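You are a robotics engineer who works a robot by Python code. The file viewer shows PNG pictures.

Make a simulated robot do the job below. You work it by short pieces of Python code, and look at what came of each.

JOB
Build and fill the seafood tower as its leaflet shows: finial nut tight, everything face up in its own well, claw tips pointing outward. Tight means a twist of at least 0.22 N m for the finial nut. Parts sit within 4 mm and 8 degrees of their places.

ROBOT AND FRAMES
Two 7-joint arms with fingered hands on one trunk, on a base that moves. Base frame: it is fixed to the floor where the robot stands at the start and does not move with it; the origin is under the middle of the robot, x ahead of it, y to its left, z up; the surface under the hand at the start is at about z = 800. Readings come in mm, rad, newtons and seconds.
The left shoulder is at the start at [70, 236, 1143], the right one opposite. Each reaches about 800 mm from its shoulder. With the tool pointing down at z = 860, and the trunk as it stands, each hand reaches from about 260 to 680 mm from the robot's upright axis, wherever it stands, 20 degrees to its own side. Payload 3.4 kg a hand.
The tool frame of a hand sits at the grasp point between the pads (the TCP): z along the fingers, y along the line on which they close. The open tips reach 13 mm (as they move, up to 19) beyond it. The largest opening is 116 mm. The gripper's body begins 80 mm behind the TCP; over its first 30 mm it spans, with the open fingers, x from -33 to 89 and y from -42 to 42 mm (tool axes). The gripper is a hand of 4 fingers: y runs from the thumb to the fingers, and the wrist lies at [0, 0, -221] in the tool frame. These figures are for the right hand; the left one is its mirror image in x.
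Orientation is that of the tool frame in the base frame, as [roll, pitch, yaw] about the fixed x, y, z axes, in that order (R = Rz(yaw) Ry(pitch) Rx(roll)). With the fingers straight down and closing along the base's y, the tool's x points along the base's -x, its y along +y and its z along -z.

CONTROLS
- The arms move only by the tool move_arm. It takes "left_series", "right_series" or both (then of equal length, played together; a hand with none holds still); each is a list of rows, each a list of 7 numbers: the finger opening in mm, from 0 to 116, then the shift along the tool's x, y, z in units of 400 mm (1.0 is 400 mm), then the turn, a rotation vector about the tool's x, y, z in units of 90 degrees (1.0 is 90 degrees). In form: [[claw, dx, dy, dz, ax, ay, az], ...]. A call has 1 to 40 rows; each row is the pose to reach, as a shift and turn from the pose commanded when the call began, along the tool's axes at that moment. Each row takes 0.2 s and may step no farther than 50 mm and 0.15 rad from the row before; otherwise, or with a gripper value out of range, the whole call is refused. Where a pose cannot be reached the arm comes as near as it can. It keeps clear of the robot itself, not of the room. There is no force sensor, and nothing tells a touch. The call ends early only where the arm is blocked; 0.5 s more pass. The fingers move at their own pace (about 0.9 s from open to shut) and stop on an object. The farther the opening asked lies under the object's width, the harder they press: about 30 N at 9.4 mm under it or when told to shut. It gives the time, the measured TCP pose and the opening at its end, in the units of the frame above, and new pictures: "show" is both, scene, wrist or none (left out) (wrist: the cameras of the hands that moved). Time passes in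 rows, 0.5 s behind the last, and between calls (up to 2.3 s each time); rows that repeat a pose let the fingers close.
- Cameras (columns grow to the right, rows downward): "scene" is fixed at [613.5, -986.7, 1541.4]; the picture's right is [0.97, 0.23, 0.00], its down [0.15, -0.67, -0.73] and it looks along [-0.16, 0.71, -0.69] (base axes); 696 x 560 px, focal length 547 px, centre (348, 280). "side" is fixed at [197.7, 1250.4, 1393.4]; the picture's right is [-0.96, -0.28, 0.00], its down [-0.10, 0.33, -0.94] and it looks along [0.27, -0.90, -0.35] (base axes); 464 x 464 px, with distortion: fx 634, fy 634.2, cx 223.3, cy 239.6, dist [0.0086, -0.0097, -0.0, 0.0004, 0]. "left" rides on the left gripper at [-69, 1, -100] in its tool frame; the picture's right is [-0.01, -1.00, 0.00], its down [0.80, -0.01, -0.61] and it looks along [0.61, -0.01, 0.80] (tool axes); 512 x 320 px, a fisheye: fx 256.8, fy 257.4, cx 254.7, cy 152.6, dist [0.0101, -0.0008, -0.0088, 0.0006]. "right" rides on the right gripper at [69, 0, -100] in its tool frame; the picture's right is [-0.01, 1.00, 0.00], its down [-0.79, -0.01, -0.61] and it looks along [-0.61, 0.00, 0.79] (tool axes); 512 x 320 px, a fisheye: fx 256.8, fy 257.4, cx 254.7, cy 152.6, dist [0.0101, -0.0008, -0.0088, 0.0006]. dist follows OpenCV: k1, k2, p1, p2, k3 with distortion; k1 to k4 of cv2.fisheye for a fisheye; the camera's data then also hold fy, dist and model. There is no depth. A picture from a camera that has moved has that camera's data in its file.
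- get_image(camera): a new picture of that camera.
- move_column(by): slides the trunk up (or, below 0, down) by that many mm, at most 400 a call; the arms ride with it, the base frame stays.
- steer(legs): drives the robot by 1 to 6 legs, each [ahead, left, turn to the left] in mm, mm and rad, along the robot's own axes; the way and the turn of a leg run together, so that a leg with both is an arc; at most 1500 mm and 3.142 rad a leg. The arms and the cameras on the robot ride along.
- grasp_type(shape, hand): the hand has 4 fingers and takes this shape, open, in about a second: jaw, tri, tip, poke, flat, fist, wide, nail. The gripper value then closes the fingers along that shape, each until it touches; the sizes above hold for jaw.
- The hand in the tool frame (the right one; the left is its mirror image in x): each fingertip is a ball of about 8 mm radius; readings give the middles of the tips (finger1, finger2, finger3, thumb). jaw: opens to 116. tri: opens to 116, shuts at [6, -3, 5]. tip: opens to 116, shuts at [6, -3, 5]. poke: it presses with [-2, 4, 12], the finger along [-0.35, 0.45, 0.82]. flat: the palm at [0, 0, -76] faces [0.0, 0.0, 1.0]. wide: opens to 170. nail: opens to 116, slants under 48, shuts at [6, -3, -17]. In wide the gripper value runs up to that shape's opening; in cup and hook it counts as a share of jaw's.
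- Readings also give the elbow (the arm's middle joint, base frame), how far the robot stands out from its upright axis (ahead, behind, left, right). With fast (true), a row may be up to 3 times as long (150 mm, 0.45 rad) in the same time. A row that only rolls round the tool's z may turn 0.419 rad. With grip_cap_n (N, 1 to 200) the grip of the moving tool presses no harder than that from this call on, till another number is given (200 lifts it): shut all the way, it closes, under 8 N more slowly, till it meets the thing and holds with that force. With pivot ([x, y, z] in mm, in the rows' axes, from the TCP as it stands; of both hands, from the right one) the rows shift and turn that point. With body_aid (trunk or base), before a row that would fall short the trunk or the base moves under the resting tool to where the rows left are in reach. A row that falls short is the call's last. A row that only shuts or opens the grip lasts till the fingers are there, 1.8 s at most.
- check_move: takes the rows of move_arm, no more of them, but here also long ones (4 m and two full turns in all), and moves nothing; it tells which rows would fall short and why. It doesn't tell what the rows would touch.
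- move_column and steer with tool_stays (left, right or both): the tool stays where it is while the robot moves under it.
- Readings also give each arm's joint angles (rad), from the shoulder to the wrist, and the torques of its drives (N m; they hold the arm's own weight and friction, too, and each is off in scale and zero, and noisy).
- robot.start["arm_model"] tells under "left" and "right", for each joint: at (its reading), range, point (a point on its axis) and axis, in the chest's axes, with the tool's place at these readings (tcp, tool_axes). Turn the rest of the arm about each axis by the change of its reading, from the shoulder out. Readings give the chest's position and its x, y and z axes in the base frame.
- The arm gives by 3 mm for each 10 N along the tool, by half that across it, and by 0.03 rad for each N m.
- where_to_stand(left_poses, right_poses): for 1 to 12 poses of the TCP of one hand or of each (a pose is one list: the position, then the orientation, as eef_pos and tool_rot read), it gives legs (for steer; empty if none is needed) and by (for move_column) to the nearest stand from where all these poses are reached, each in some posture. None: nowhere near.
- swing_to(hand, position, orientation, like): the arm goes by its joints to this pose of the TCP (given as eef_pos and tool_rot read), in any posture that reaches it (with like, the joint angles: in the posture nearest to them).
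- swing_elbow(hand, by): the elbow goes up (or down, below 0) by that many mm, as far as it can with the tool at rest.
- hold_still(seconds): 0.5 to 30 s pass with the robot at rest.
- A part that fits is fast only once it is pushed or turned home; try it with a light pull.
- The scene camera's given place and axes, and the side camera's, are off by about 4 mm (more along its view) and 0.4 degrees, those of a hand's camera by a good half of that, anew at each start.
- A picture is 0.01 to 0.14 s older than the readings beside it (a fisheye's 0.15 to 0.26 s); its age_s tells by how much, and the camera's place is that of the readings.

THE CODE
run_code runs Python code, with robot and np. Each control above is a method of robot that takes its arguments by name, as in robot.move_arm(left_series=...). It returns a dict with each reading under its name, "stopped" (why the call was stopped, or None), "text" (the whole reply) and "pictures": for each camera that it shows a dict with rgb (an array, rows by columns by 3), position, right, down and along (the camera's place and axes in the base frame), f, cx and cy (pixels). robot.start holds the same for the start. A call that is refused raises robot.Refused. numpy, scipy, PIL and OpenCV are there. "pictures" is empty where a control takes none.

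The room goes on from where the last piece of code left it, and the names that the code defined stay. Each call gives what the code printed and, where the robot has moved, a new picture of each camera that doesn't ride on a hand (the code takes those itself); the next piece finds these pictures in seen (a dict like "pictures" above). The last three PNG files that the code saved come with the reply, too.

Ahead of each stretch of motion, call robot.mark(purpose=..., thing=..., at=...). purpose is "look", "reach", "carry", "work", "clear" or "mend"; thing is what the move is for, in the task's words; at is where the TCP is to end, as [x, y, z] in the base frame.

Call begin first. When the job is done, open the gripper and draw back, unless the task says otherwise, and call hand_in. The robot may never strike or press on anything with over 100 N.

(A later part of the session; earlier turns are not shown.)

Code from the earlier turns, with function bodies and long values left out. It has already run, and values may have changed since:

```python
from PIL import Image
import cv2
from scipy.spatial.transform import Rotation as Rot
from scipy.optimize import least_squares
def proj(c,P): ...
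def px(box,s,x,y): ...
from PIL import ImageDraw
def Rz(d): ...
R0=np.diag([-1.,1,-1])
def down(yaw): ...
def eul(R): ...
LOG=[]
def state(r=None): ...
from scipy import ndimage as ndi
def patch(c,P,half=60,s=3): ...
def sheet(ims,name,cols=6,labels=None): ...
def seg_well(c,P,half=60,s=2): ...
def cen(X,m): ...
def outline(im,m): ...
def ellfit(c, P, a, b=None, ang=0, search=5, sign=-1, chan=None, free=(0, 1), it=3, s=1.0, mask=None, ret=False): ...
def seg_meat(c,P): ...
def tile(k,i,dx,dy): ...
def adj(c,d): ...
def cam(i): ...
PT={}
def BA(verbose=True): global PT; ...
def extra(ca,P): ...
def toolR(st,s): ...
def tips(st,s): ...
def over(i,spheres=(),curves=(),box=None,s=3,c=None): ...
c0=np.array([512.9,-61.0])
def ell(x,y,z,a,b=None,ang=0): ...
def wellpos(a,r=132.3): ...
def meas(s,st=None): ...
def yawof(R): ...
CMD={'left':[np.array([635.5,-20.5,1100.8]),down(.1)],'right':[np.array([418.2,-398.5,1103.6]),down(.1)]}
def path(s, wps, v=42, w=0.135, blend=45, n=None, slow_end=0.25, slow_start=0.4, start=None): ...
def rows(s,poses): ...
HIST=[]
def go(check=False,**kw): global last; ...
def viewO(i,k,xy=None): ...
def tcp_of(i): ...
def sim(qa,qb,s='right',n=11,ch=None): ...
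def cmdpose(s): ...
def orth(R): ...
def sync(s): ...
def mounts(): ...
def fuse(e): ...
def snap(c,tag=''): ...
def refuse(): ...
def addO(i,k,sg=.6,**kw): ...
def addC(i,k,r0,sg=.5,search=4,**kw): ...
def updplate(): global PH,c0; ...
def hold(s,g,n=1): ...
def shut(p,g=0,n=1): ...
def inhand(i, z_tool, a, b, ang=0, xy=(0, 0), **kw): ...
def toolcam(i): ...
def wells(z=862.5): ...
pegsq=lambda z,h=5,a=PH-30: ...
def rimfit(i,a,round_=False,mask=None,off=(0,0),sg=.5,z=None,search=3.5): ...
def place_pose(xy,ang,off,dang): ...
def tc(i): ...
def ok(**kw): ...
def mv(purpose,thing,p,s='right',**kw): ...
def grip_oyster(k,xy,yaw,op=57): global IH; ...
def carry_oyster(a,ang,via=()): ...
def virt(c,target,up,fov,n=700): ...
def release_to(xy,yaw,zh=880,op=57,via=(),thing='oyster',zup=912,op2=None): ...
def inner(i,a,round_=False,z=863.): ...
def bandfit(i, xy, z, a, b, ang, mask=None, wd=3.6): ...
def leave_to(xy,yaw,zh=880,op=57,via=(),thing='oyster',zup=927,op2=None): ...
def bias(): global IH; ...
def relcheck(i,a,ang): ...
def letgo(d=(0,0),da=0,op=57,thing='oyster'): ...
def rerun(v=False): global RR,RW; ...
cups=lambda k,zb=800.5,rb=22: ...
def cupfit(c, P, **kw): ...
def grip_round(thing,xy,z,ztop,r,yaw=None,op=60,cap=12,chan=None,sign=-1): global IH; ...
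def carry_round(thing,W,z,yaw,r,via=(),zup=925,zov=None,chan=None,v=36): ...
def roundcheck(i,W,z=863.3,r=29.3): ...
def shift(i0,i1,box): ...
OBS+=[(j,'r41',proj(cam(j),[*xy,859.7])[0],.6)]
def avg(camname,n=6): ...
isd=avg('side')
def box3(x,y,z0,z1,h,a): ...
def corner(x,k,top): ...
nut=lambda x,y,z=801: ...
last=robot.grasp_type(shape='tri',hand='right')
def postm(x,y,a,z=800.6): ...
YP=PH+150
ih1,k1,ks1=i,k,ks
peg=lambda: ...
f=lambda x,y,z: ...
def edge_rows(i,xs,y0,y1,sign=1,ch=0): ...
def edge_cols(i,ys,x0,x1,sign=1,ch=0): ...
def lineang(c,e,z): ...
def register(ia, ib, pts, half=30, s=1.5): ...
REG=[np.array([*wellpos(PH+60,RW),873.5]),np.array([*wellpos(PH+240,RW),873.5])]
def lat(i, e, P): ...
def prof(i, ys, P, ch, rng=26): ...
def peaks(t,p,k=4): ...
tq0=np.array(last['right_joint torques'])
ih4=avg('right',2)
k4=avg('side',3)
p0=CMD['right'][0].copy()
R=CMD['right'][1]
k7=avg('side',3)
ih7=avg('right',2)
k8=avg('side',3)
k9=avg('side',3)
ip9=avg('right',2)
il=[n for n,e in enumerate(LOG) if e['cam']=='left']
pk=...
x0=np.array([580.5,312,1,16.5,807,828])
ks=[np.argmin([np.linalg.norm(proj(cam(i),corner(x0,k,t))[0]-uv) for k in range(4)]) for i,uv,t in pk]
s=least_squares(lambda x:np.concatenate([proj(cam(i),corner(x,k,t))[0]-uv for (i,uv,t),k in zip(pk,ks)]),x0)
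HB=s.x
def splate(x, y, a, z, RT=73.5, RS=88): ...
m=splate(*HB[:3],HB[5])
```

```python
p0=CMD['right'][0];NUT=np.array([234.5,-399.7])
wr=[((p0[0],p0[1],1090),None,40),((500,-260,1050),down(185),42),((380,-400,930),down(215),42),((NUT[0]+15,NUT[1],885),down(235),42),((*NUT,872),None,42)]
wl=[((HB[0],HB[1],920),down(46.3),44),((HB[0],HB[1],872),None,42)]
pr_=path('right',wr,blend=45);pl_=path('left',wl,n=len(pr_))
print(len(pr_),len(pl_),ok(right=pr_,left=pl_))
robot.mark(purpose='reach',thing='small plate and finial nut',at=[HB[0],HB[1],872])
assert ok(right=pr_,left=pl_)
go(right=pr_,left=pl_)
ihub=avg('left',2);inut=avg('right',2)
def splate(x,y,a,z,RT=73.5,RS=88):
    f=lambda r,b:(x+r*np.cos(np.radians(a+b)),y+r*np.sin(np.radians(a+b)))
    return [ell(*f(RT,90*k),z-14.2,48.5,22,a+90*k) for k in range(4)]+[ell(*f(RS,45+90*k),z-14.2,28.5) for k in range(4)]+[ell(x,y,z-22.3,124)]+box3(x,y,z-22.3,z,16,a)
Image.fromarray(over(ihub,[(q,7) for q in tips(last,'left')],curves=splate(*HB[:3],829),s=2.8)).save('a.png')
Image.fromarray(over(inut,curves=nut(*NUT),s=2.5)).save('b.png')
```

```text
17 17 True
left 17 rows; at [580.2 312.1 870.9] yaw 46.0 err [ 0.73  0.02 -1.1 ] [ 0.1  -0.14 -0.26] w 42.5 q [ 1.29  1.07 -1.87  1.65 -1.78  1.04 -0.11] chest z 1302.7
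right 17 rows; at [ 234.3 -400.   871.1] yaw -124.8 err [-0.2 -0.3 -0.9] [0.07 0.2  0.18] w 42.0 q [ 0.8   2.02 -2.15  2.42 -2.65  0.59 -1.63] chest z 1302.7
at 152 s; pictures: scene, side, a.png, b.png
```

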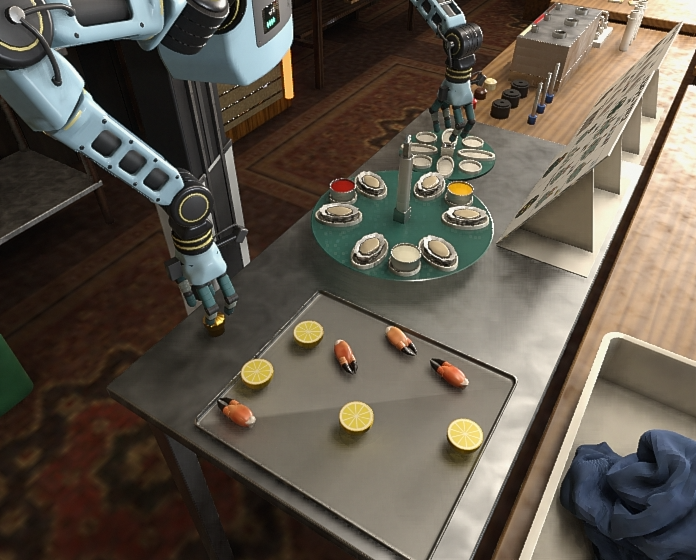

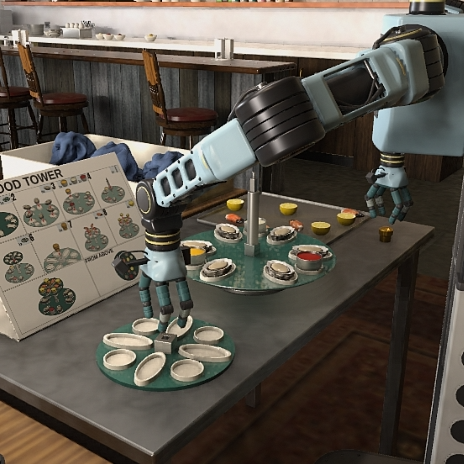

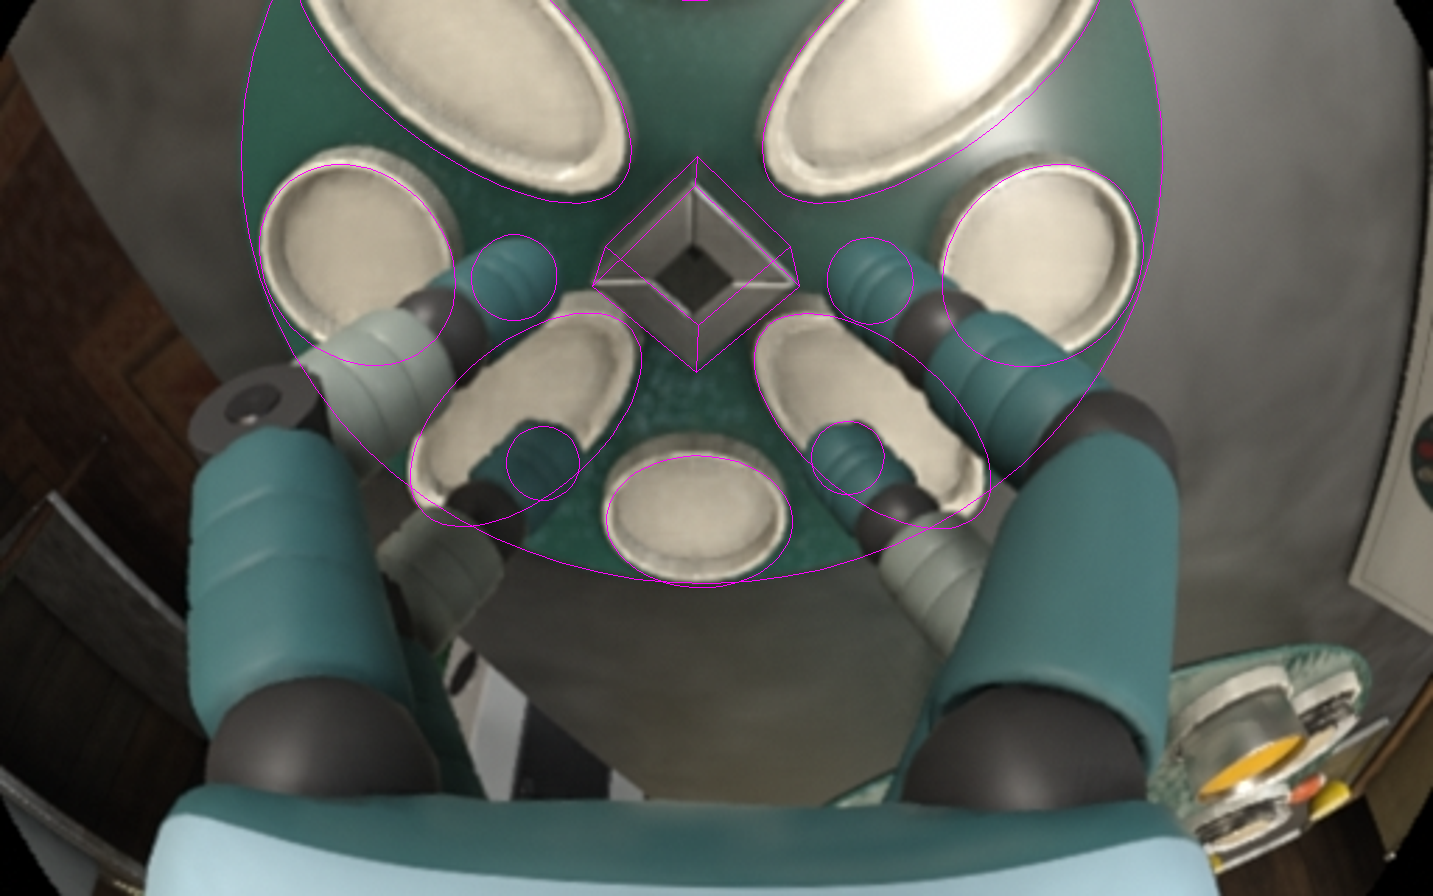

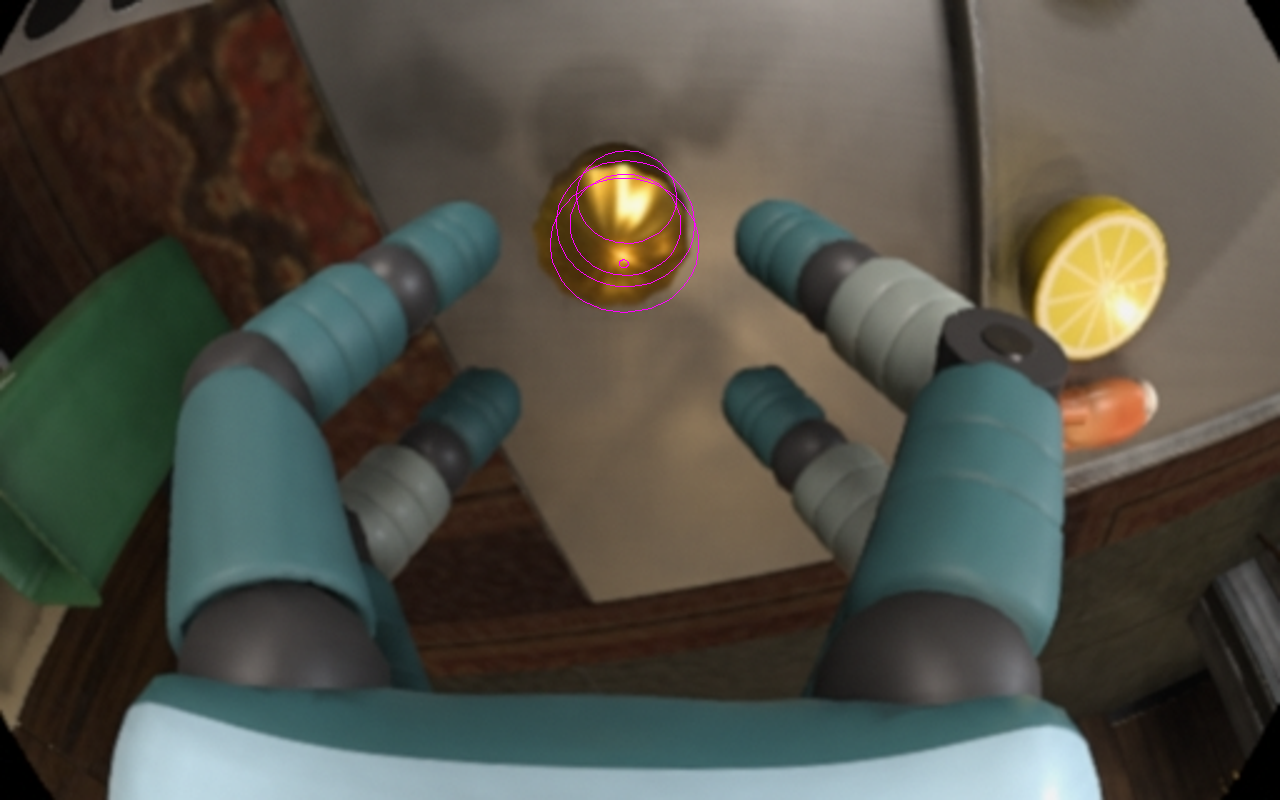

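```python
def sqfit(c,pts,z,x0):
    ks=[np.argmin([np.linalg.norm(proj(c,corner([*x0[:4],z,z],k,1))[0]-uv) for k in range(4)]) for uv in pts]
    s=least_squares(lambda x:np.concatenate([proj(c,corner([*x,z,z],k,1))[0]-uv for uv,k in zip(pts,ks)]),x0[:4]);return s.x,abs(s.fun).max()
hb,e=sqfit(cam(ihub),[px((0,0),2.8,*p) for p in [(695,183),(796,284),(695,368),(594,283)]],829,HB);print(hb,e,tc(ihub))
OBS.append((ihub,'hubtop',proj(cam(ihub),[hb[0],hb[1],829])[0],.4))
xy=hb[:2]-[.4,0]
mv('reach','small plate',path('left',[((*xy,850),down(46.5),40),((*xy,828.8),None,36)],v=20,blend=5,slow_end=.15),s='left')
print(last['left_fingertips'])
i=avg('left',2);print(tc(i));k=snap('side')
sheet([over(i,[(q,7) for q in tips(last,'left')],curves=splate(*hb[:3],829),box=(170,50,330,200),s=5),over(k,box=(130,300,200,370),s=10.7)],'a.png',2)
```

```text
[579.86 312.84   0.94  15.65] 0.50366165794415 [579.74 312.34 871.36]
left 5 rows; at [579.6 312.3 829.9] yaw 46.6 err [ 0.14 -0.54  1.1 ] [-0.06  0.01  0.06] w 34.8 q [ 1.2   0.99 -1.88  1.53 -1.79  0.95 -0.12] chest z 1302.7
[[-19.4, 26.0, 4.5], [18.7, 25.7, 5.1], [18.7, -26.2, 5.9], [-19.3, -26.5, 5.2]]
[579.9  312.66 829.6 ]
at 153 s; pictures: scene, side, a.png
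```

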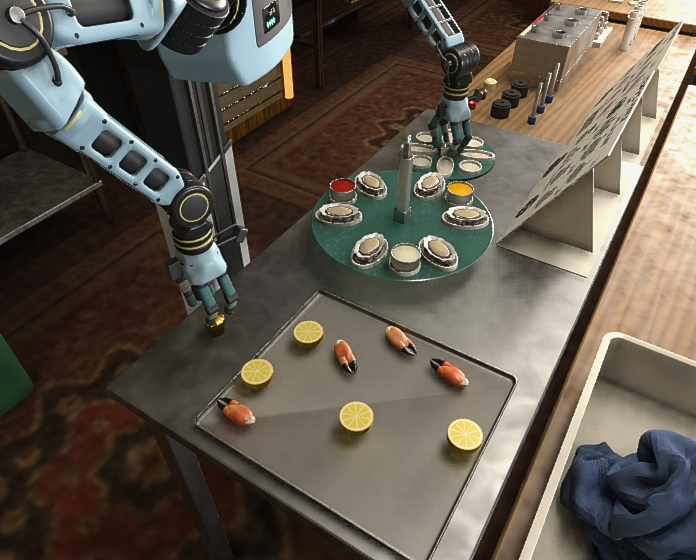

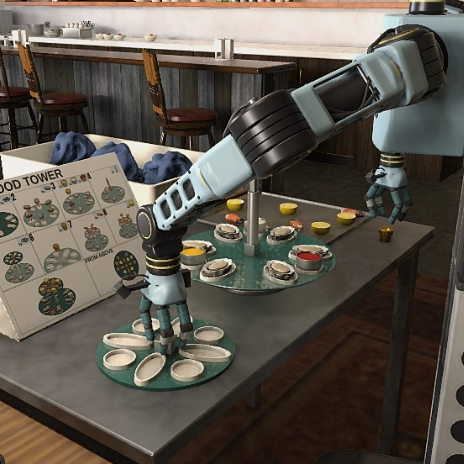

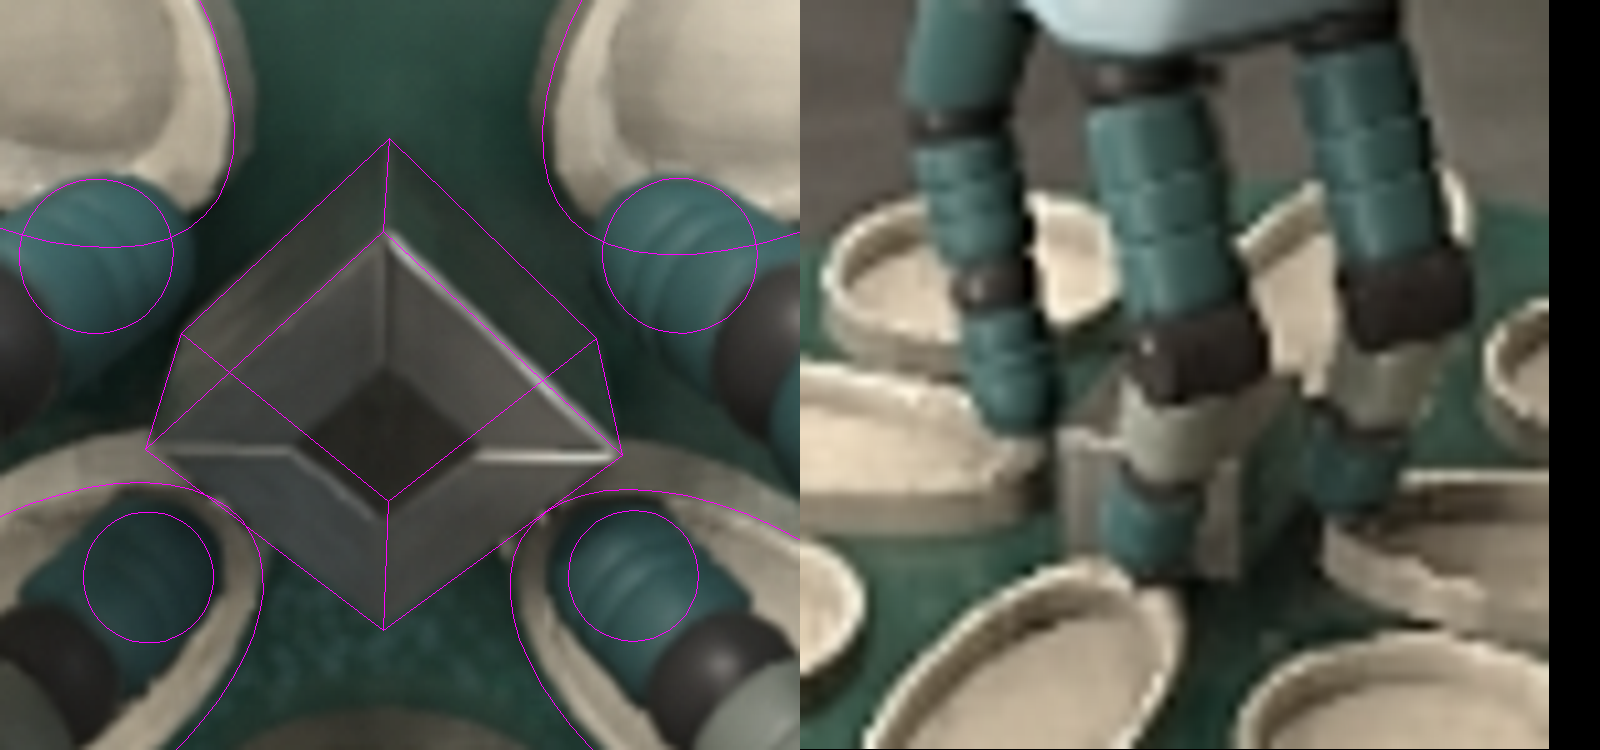

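```python
p0=CMD['left'][0]+[0,0,-1.6];R=CMD['left'][1]
mv('reach','small plate',[(p0,R,34),(p0,R,0)],s='left',grip_cap_n=25)
print(last['left_fingertips'],last['left_joint torques']);ig=avg('left',2);tql=np.array(last['left_joint torques'])
mv('carry','small plate',path('left',[(p0+[0,0,12],None,0)],v=6),s='left')
print(last['left_fingertips'],np.array(last['left_joint torques'])-tql);i=avg('left',2);k=snap('side')
print('in hand',shift(ig,i,(225,100,272,170)),shift(ig,i,(100,10,200,70)),shift(ig,i,(300,10,400,70)))
sheet([over(ig,box=(170,50,330,200),s=5),over(i,box=(170,50,330,200),s=5)],'a.png',2)
Image.fromarray(over(k,box=(80,280,250,410),s=6)).save('b.png')
```

```text
left 2 rows; at [581.1 312.2 828.3] yaw 46.6 err [ 1.64 -0.64  1.1 ] [-0.06  0.01  0.06] w 9.3 q [ 1.2   0.98 -1.88  1.52 -1.79  0.95 -0.12] chest z 1302.6
[[-18.3, 13.6, 4.6], [18.7, 15.3, 5.4], [19.5, -14.4, 5.1], [-18.7, -13.0, 4.4]] [10.59, 0.93, 4.37, 1.87, 0.11, 0.18, 0.1]
left 5 rows; at [579.1 313.2 840.5] yaw 46.6 err [-0.36  0.36  1.3 ] [-0.06  0.01  0.06] w 8.7 q [ 1.22  1.01 -1.87  1.57 -1.79  0.98 -0.11] chest z 1303.5
[[-18.7, 10.7, 4.0], [18.1, 11.3, 4.6], [18.2, -11.3, 4.2], [-19.9, -9.4, 2.5]] [ 4.41 -0.06  2.96 -0.1   0.03 -0.24 -0.11]
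in hand (array([-2.24,  3.79], dtype=float32), 0.791) (array([-2.34,  4.75], dtype=float32), 0.907) (array([ 0.99, -1.36], dtype=float32), 0.937)
at 156 s; pictures: scene, side, a.png, b.png
```

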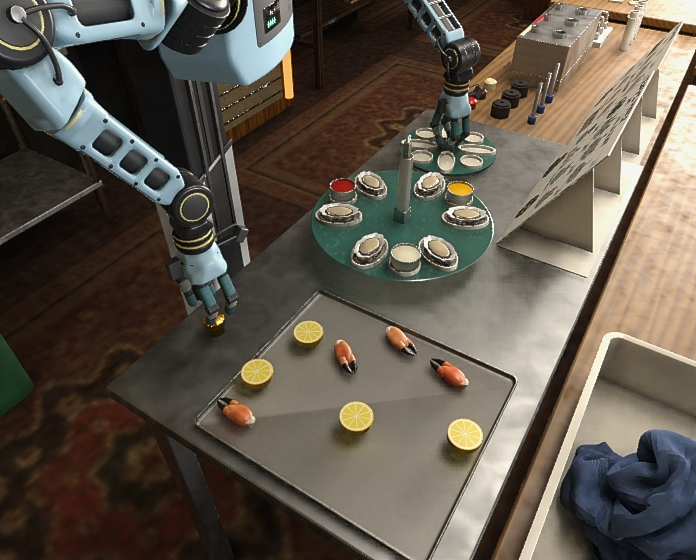

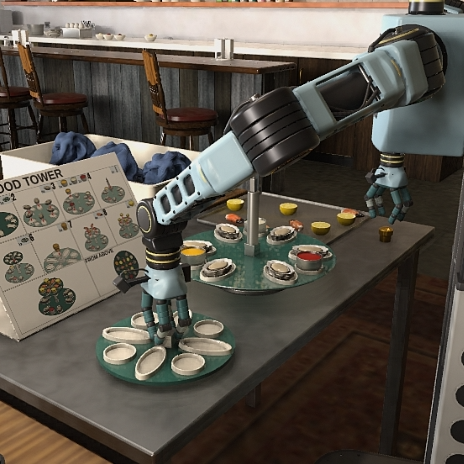

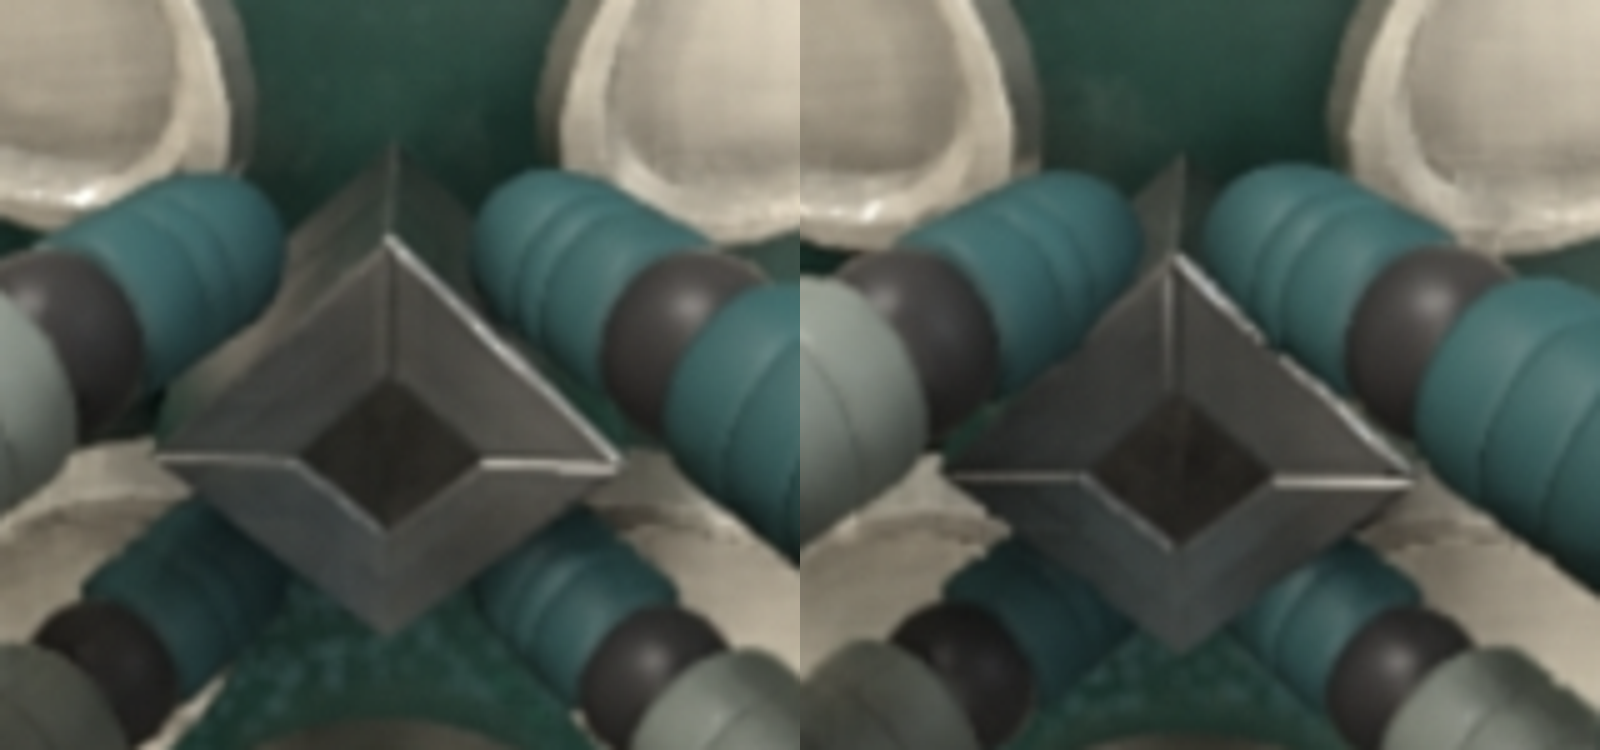

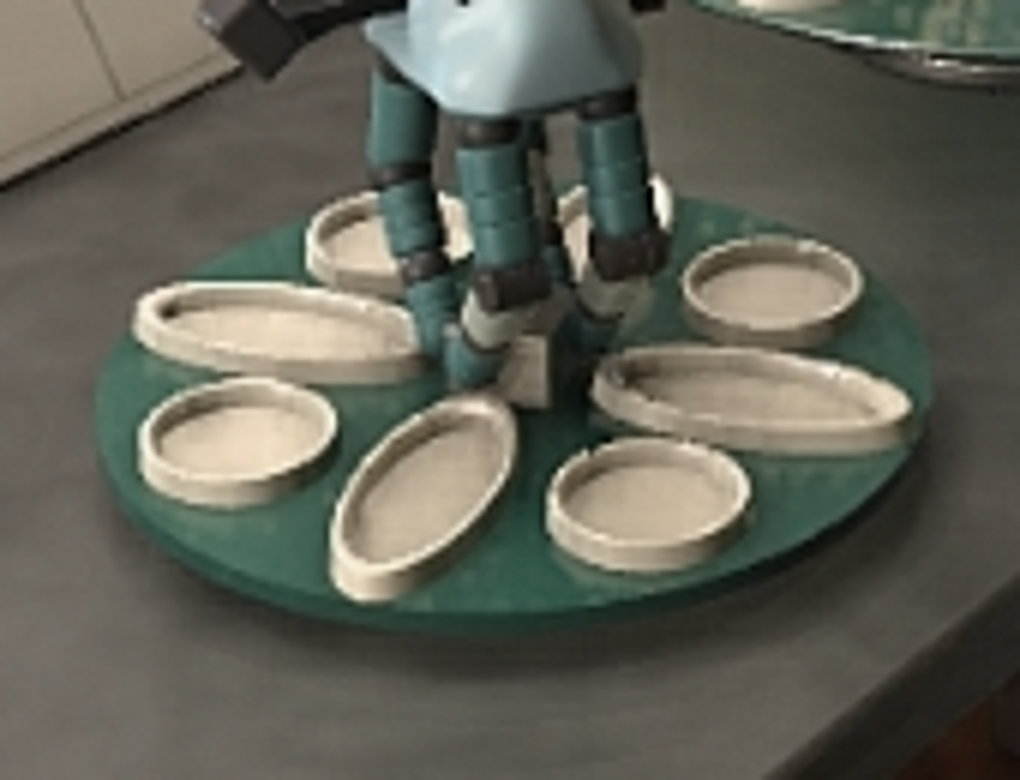

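```python
print([h[3]['left_joint torques'] for h in HIST[-5:]])
iref=ig-1
while LOG[iref]['cam']!='left':iref-=1
def fingermask(i):
    # finger and palm pixels, from a polygon fitted to the closed hand
    return None
def plate_curves():
    # plate frame: origin at hub top centre. list of (points, outward normals)
    out=[];t=np.linspace(0,2*np.pi,72,endpoint=False)
    for k in range(4):
        for (r,a,b,an) in ((73.5,48.5,22,90*k),(88,28.5,28.5,45+90*k)):
            q=np.stack([r+a*np.cos(t),b*np.sin(t),np.full(len(t),-14.5)],1)@Rz(an).T
            n=np.stack([np.cos(t)/a,np.sin(t)/b,0*t],1)@Rz(an).T;out.append((q,n/np.linalg.norm(n,axis=1)[:,None],'rim'))
    t=np.linspace(0,2*np.pi,180,endpoint=False);n=np.stack([np.cos(t),np.sin(t),0*t],1)
    out.append((124*n+[0,0,-22.3],n,'edge'))
    for k in range(4):
        s_=np.linspace(-13,13,20);q=np.stack([np.full(20,15.8),s_,0*s_],1)@Rz(90*k).T;out.append((q,np.tile(Rz(90*k)@[1,0,0],(20,1)),'hub'))
    return out
def findedge(c,P,N,kind,sr):
    img=c['rgb'].astype(np.float32)
    g=img[...,0] if kind=='rim' else ((img[...,1]-img[...,0])*4 if kind=='edge' else img.mean(2))
    d=np.arange(-sr-1,sr+1.01,.1);X=P[:,None]+d[None,:,None]*N[:,None];uv=proj(c,X.reshape(-1,3))
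    v=ndi.map_coordinates(g,[uv[:,1],uv[:,0]],order=3,mode='nearest').reshape(X.shape[:2])
    gr=ndi.gaussian_filter1d(v,3.5,axis=1,order=1)[:,10:-10]*10
    gr=abs(gr) if kind=='hub' else -gr
    j=gr.argmax(1);st=gr.max(1);u0=proj(c,P);h,w=g.shape
    okk=(j>0)&(j<gr.shape[1]-1)&(u0[:,0]>4)&(u0[:,0]<w-5)&(u0[:,1]>3)&(u0[:,1]<h-5)&(st>{'rim':22,'edge':12,'hub':9}[kind])
    return d[10:-10][j],okk
def handmask(uv):
    from matplotlib.path import Path
    return None
Lp=np.array([(232,90),(226,82),(200,84),(165,100),(120,113),(65,140),(62,270),(512,270),(425,270),(425,145),(385,118),(345,100),(305,82),(280,82),(268,90),(270,108),(300,135),(335,150),(300,152),(262,160),(262,180),(300,215),(330,260),(170,260),(200,205),(235,175),(232,158),(195,150),(165,150),(200,132),(230,108)],np.int32)
def mk(poly):
    m=np.zeros((320,512),np.uint8);cv2.fillPoly(m,[poly],1);m[268:]=1;return ndi.binary_dilation(m,iterations=4)
FM=mk(Lp)
def free(c,P):
    uv=np.round(proj(c,P)).astype(int);return ~FM[np.clip(uv[:,1],0,319),np.clip(uv[:,0],0,511)]
cref=cam(iref);hbr,e=sqfit(cref,[px((170,50),5,*p) for p in [(386,229),(621,457),(384,624),(151,449)]],829,hb);print(hbr,e)
Rr_=Rz(hbr[2]);tr_=np.array([hbr[0],hbr[1],829]);PM=[]
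for q,n,kind in plate_curves():
    P=q@Rr_.T+tr_;N=n@Rr_.T;d,okk=findedge(cref,P,N,kind,2.0)
    if kind!='edge':okk&=((P-cref['position'])[:,:2]*N[:,:2]).sum(1)>3
    okk&=free(cref,P)|(kind=='hub')
    if okk.sum():PM.append((q[okk]+d[okk,None]*n[okk],n[okk],kind));print(kind,okk.sum(),d[okk].mean().round(2),d[okk].std().round(2))
def platefit(c,x0,show=None,sr0=4):
    x=np.array(x0,float)
    for it,sr in enumerate((sr0,2.5,1.5,1.2)):
        R=Rot.from_euler('xyz',x[3:],degrees=True).as_matrix();Q=[];UV=[];NN=[]
        for q,n,kind in PM:
            P=q@R.T+x[:3];N=n@R.T;d,okk=findedge(c,P,N,kind,sr if kind!='hub' else min(sr,2));okk&=free(c,P)|(kind=='hub')
            if not okk.any():continue
            E=P[okk]+d[okk,None]*N[okk];T_=np.cross(N[okk],R[:,2]);uv=proj(c,E);tv=proj(c,E+T_*.1)-uv;tv/=np.linalg.norm(tv,axis=1)[:,None]
            Q.append(q[okk]);UV.append(uv);NN.append(tv[:,::-1]*[1,-1])
        Q,UV,NN=map(np.concatenate,(Q,UV,NN))
        f=lambda x:((proj(c,Q@Rot.from_euler('xyz',x[3:],degrees=True).as_matrix().T+x[:3])-UV)*NN).sum(1)
        s=least_squares(f,x,loss='cauchy',f_scale=.3);x=s.x
    print('plate pose',x,'n',len(Q),'med',np.median(abs(s.fun)).round(2),'sd',(np.sqrt(np.diag(np.linalg.inv(s.jac.T@s.jac)))*.3).round(2))
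    if show:
        R=Rot.from_euler('xyz',x[3:],degrees=True).as_matrix()
        im=Image.fromarray(over(0,curves=[q@R.T+x[:3] for q,n,k in plate_curves()],s=2.8,c=c));d=ImageDraw.Draw(im)
        for p in UV*2.8+.9:d.ellipse([p[0]-1.5,p[1]-1.5,p[0]+1.5,p[1]+1.5],fill=(0,0,255))
        im.save(show)
    return x
ilift=i
xr=platefit(toolcam(iref),[0,0,0,0,0,-45.3])
xg=platefit(toolcam(ig),xr)
xl=platefit(toolcam(ilift),xr+[0,0,2,0,0,0],'a.png')
```

```text
[[11.4, 0.14, 5.6, 1.44, 0.19, 0.0, -0.02], [11.4, 0.14, 5.6, 1.44, 0.19, 0.0, -0.02], [11.01, 1.05, 4.79, 1.85, 0.04, -0.07, 0.06], [10.59, 0.93, 4.37, 1.87, 0.11, 0.18, 0.1], [15.0, 0.87, 7.33, 1.77, 0.14, -0.06, -0.01]]
[580.13 312.9    0.76  15.79] 0.5689246922533755
rim 20 -1.28 0.2
rim 3 -0.17 0.12
rim 19 -1.69 0.12
rim 12 -1.44 0.38
rim 20 -1.28 0.52
rim 16 -1.5 0.15
edge 52 -0.72 0.47
hub 15 0.26 0.46
hub 18 0.26 0.88
plate pose [  0.33  -0.    -0.6   -0.04   0.02 -45.81] n 172 med 0.0 sd [0.03 0.04 0.03 0.03 0.03 0.02]
plate pose [  0.64  -0.45   1.57  -0.03   0.1  -45.82] n 165 med 0.15 sd [0.04 0.07 0.04 0.05 0.05 0.02]
plate pose [  0.32   0.47   3.64  -0.56  -0.32 -44.85] n 157 med 0.16 sd [0.04 0.08 0.04 0.05 0.04 0.02]
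at 156 s; pictures: a.png
```

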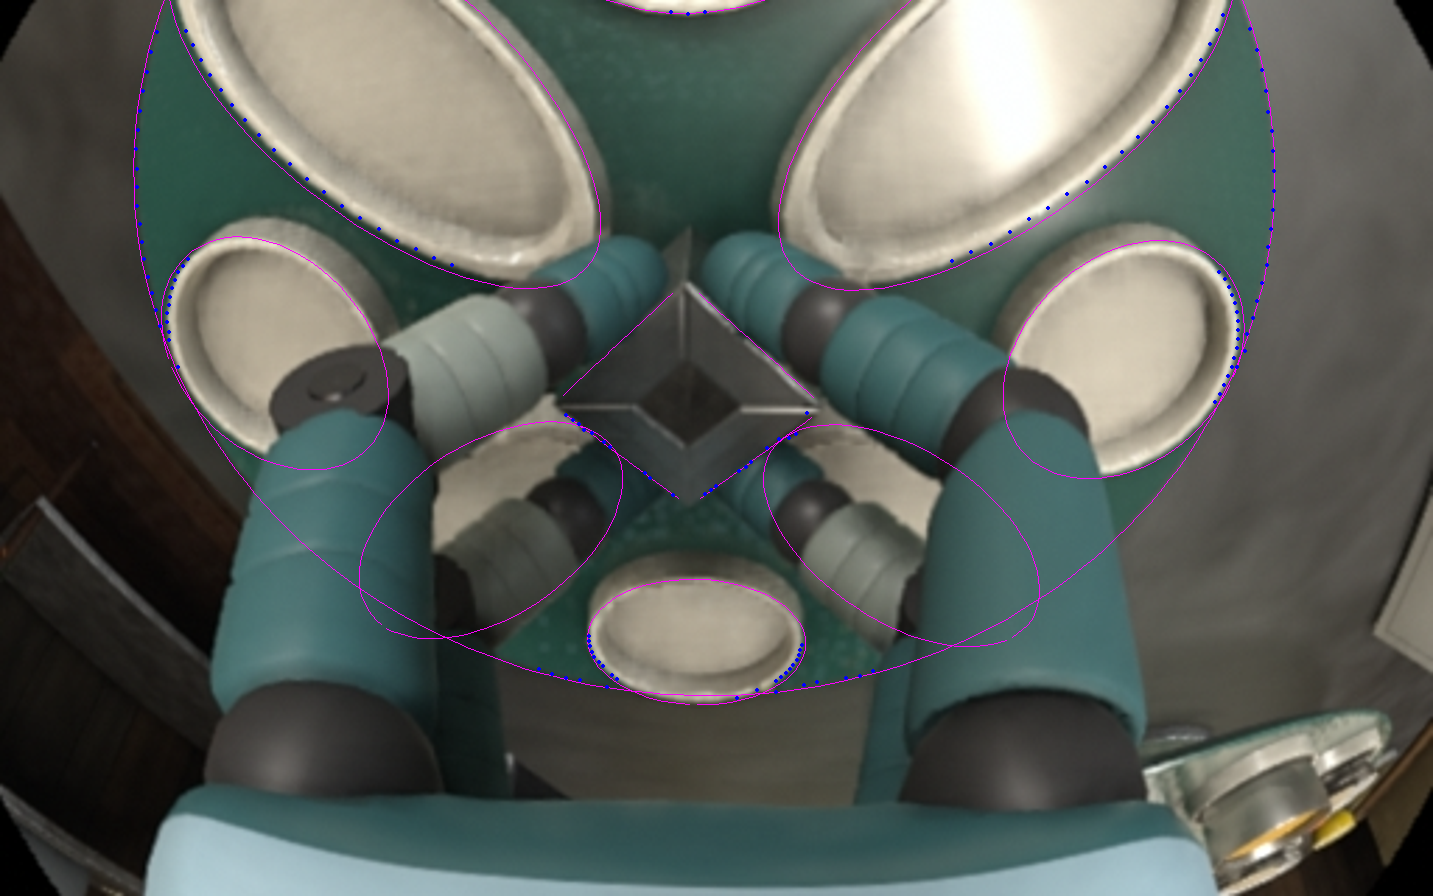

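```python
c=cam(ip9);print(tc(ip9))
r=register(ih1,ip9,REG);print(r)
m=postm(*c0,YP,855)
sheet([over(ip9,box=(205,40,300,230),s=6),over(ip9,curves=m,box=(205,40,300,230),s=6)],'a.png',2)
e=edge_rows(ip9,[240,242,244,258,260,262],55,63);e2=edge_rows(ip9,np.arange(241,259,3),171,180);print(e.T,e2.T,lineang(c,e2,1031.5),lineang(c,e,881.5))
for i_ in (k4,k9):
    t,p,n=prof(i_,np.arange(980,995,.5),c0,(1,0,0),17);print([(float(a),float(b)) for a,b in peaks(t,p,4)])
    t,p,n=prof(i_,np.arange(895,905,.5),c0,(1,0,0),17);print([(float(a),float(b)) for a,b in peaks(t,p,4)])
```

```text
[ 531.63  -69.56 1016.62]
[[ 1.17 -1.74  0.96]
 [ 0.69 -2.65  0.95]]
[[240.   242.   244.   258.   260.   262.  ]
 [ 59.8   59.85  59.75  59.45  59.45  59.4 ]] [[241.   244.   247.   250.   253.   256.  ]
 [177.8  178.25 178.1  177.8  177.6  177.5 ]] 73.24785451254016 71.41580380523922
[(-11.6, 31.3), (-8.9, -14.8), (-5.3, 40.3), (-1.8, -38.0)]
[(-12.1, 21.2), (-5.5, 24.4), (-1.2, -21.7), (13.7, 16.3)]
[(-12.2, 22.7), (-9.2, -13.2), (-5.8, 34.9), (-2.1, -40.9)]
[(-12.2, 22.0), (-5.7, 24.5), (-1.9, -21.8), (13.4, 20.1)]
at 156 s; pictures: a.png
```

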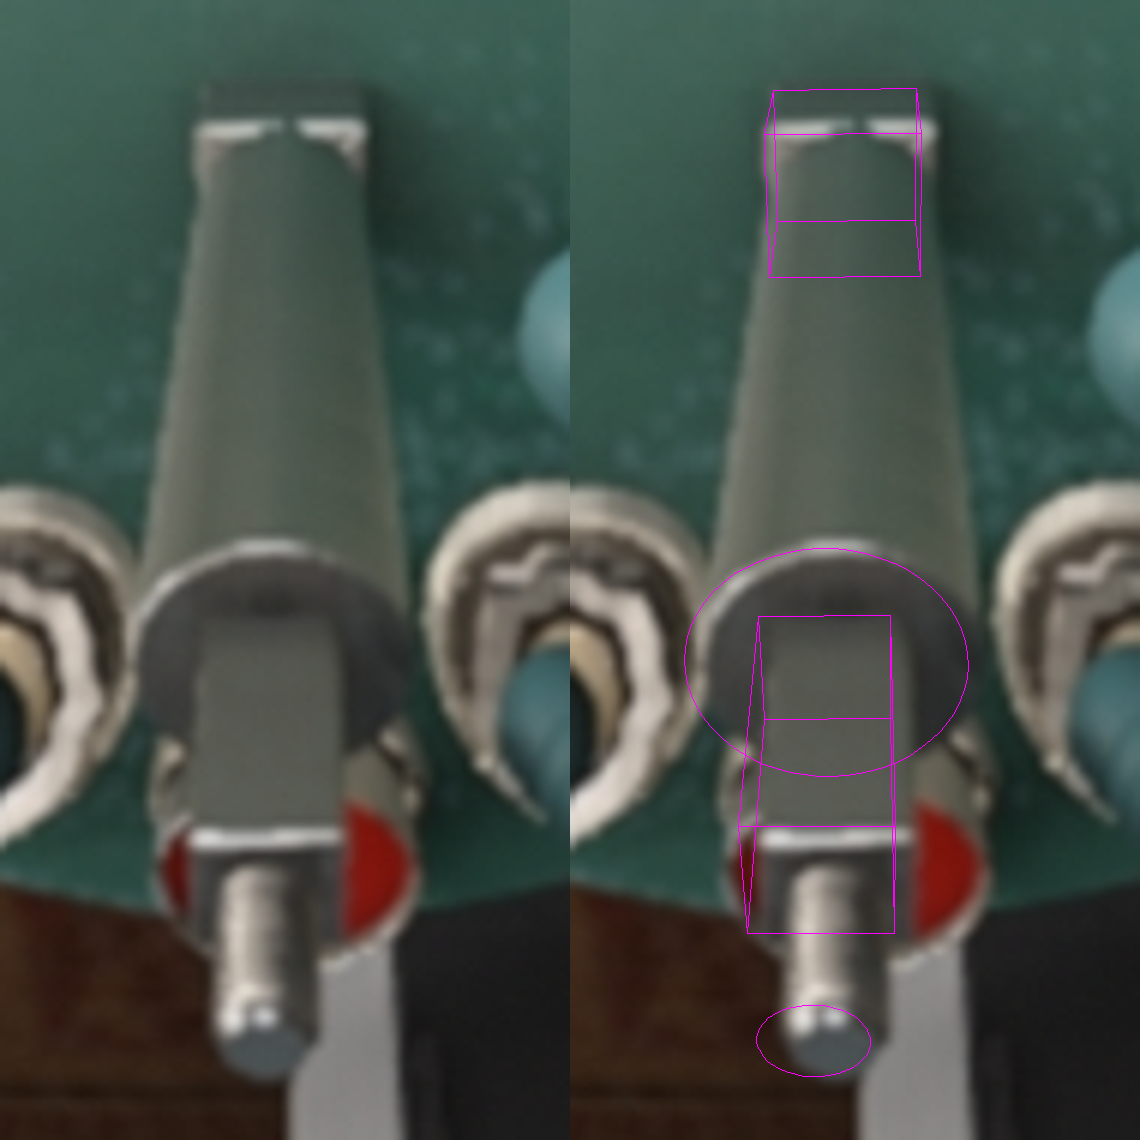

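```python
def hand_for(xl,xy,zb,yawp):
    # hand pose that puts the hole's lower mouth at (xy, zb) with the plate level
    Rih=Rot.from_euler('xyz',xl[3:],degrees=True).as_matrix();M=Rz(yawp)@Rih.T
    mouth=xl[:3]+Rih@[0,0,-28];return np.array([*xy,zb])-M@mouth,M@R0
Pq,Rq=hand_for(xl,c0,1060,-18.6);print(Pq,yawof(Rq))
p0=CMD['left'][0]
p=path('left',[((p0[0],p0[1]-5,960),None,0),((555,150,1103),down(36),0),((Pq[0],Pq[1],1103),Rq,0),(Pq,None,0)],v=30,w=.1,blend=50,slow_start=.3,slow_end=.12)
print(np.array([q[0] for q in p]).round())
mv('carry','small plate',p,s='left')
print(last['left_fingertips'],last['left_joint torques']);ia=avg('left',3);ka=avg('side',4);ksa=avg('scene',4)
xa=platefit(toolcam(ia),xl);xw=platefit(cam(ia),[*(Pq+[0,0,3.6]),0,0,-18.6],'a.png');print(tc(ia))
sheet([over(ka,box=(170,90,340,270),s=5),over(ksa,box=(320,40,500,240),s=4.5)],'b.png',2)
```

```text
[ 513.86  -63.19 1084.36] 26.247712885764237
[[ 579.  312.  848.]
 [ 579.  312.  867.]
 [ 579.  311.  895.]
 [ 579.  309.  924.]
 [ 578.  301.  952.]
 [ 576.  286.  977.]
 [ 573.  266.  997.]
 [ 570.  245. 1017.]
 [ 566.  224. 1036.]
 [ 563.  203. 1055.]
 [ 560.  181. 1074.]
 [ 556.  157. 1090.]
 [ 551.  131. 1100.]
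 [ 546.  102. 1103.]
 [ 540.   74. 1103.]
 [ 535.   46. 1103.]
 [ 529.   17. 1103.]
 [ 524.  -11. 1103.]
 [ 518.  -39. 1102.]
 [ 515.  -59. 1098.]
 [ 514.  -63. 1088.]
 [ 514.  -63. 1084.]]
left 22 rows; at [ 514.7  -62.4 1084.1] yaw 26.4 err [ 0.84  0.79 -0.26] [0.16 0.14 0.2 ] w 8.5 q [ 1.67  0.17 -1.64  1.74 -1.48  1.52  0.45] chest z 1299.4
[[-18.7, 10.7, 4.0], [18.8, 11.3, 2.1], [19.4, -10.6, 2.9], [-17.8, -9.3, 3.6]] [17.32, -0.75, 9.15, 0.42, 0.24, 0.1, 0.05]
plate pose [  0.37   0.08   3.57  -0.32   0.37 -45.14] n 155 med 0.15 sd [0.04 0.08 0.04 0.05 0.05 0.02]
plate pose [ 514.65  -61.72 1088.26    0.35    0.87  -18.73] n 156 med 0.13 sd [0.05 0.07 0.04 0.05 0.05 0.02]
[ 514.33  -61.91 1084.67]
at 162 s; pictures: scene, side, a.png, b.png
```

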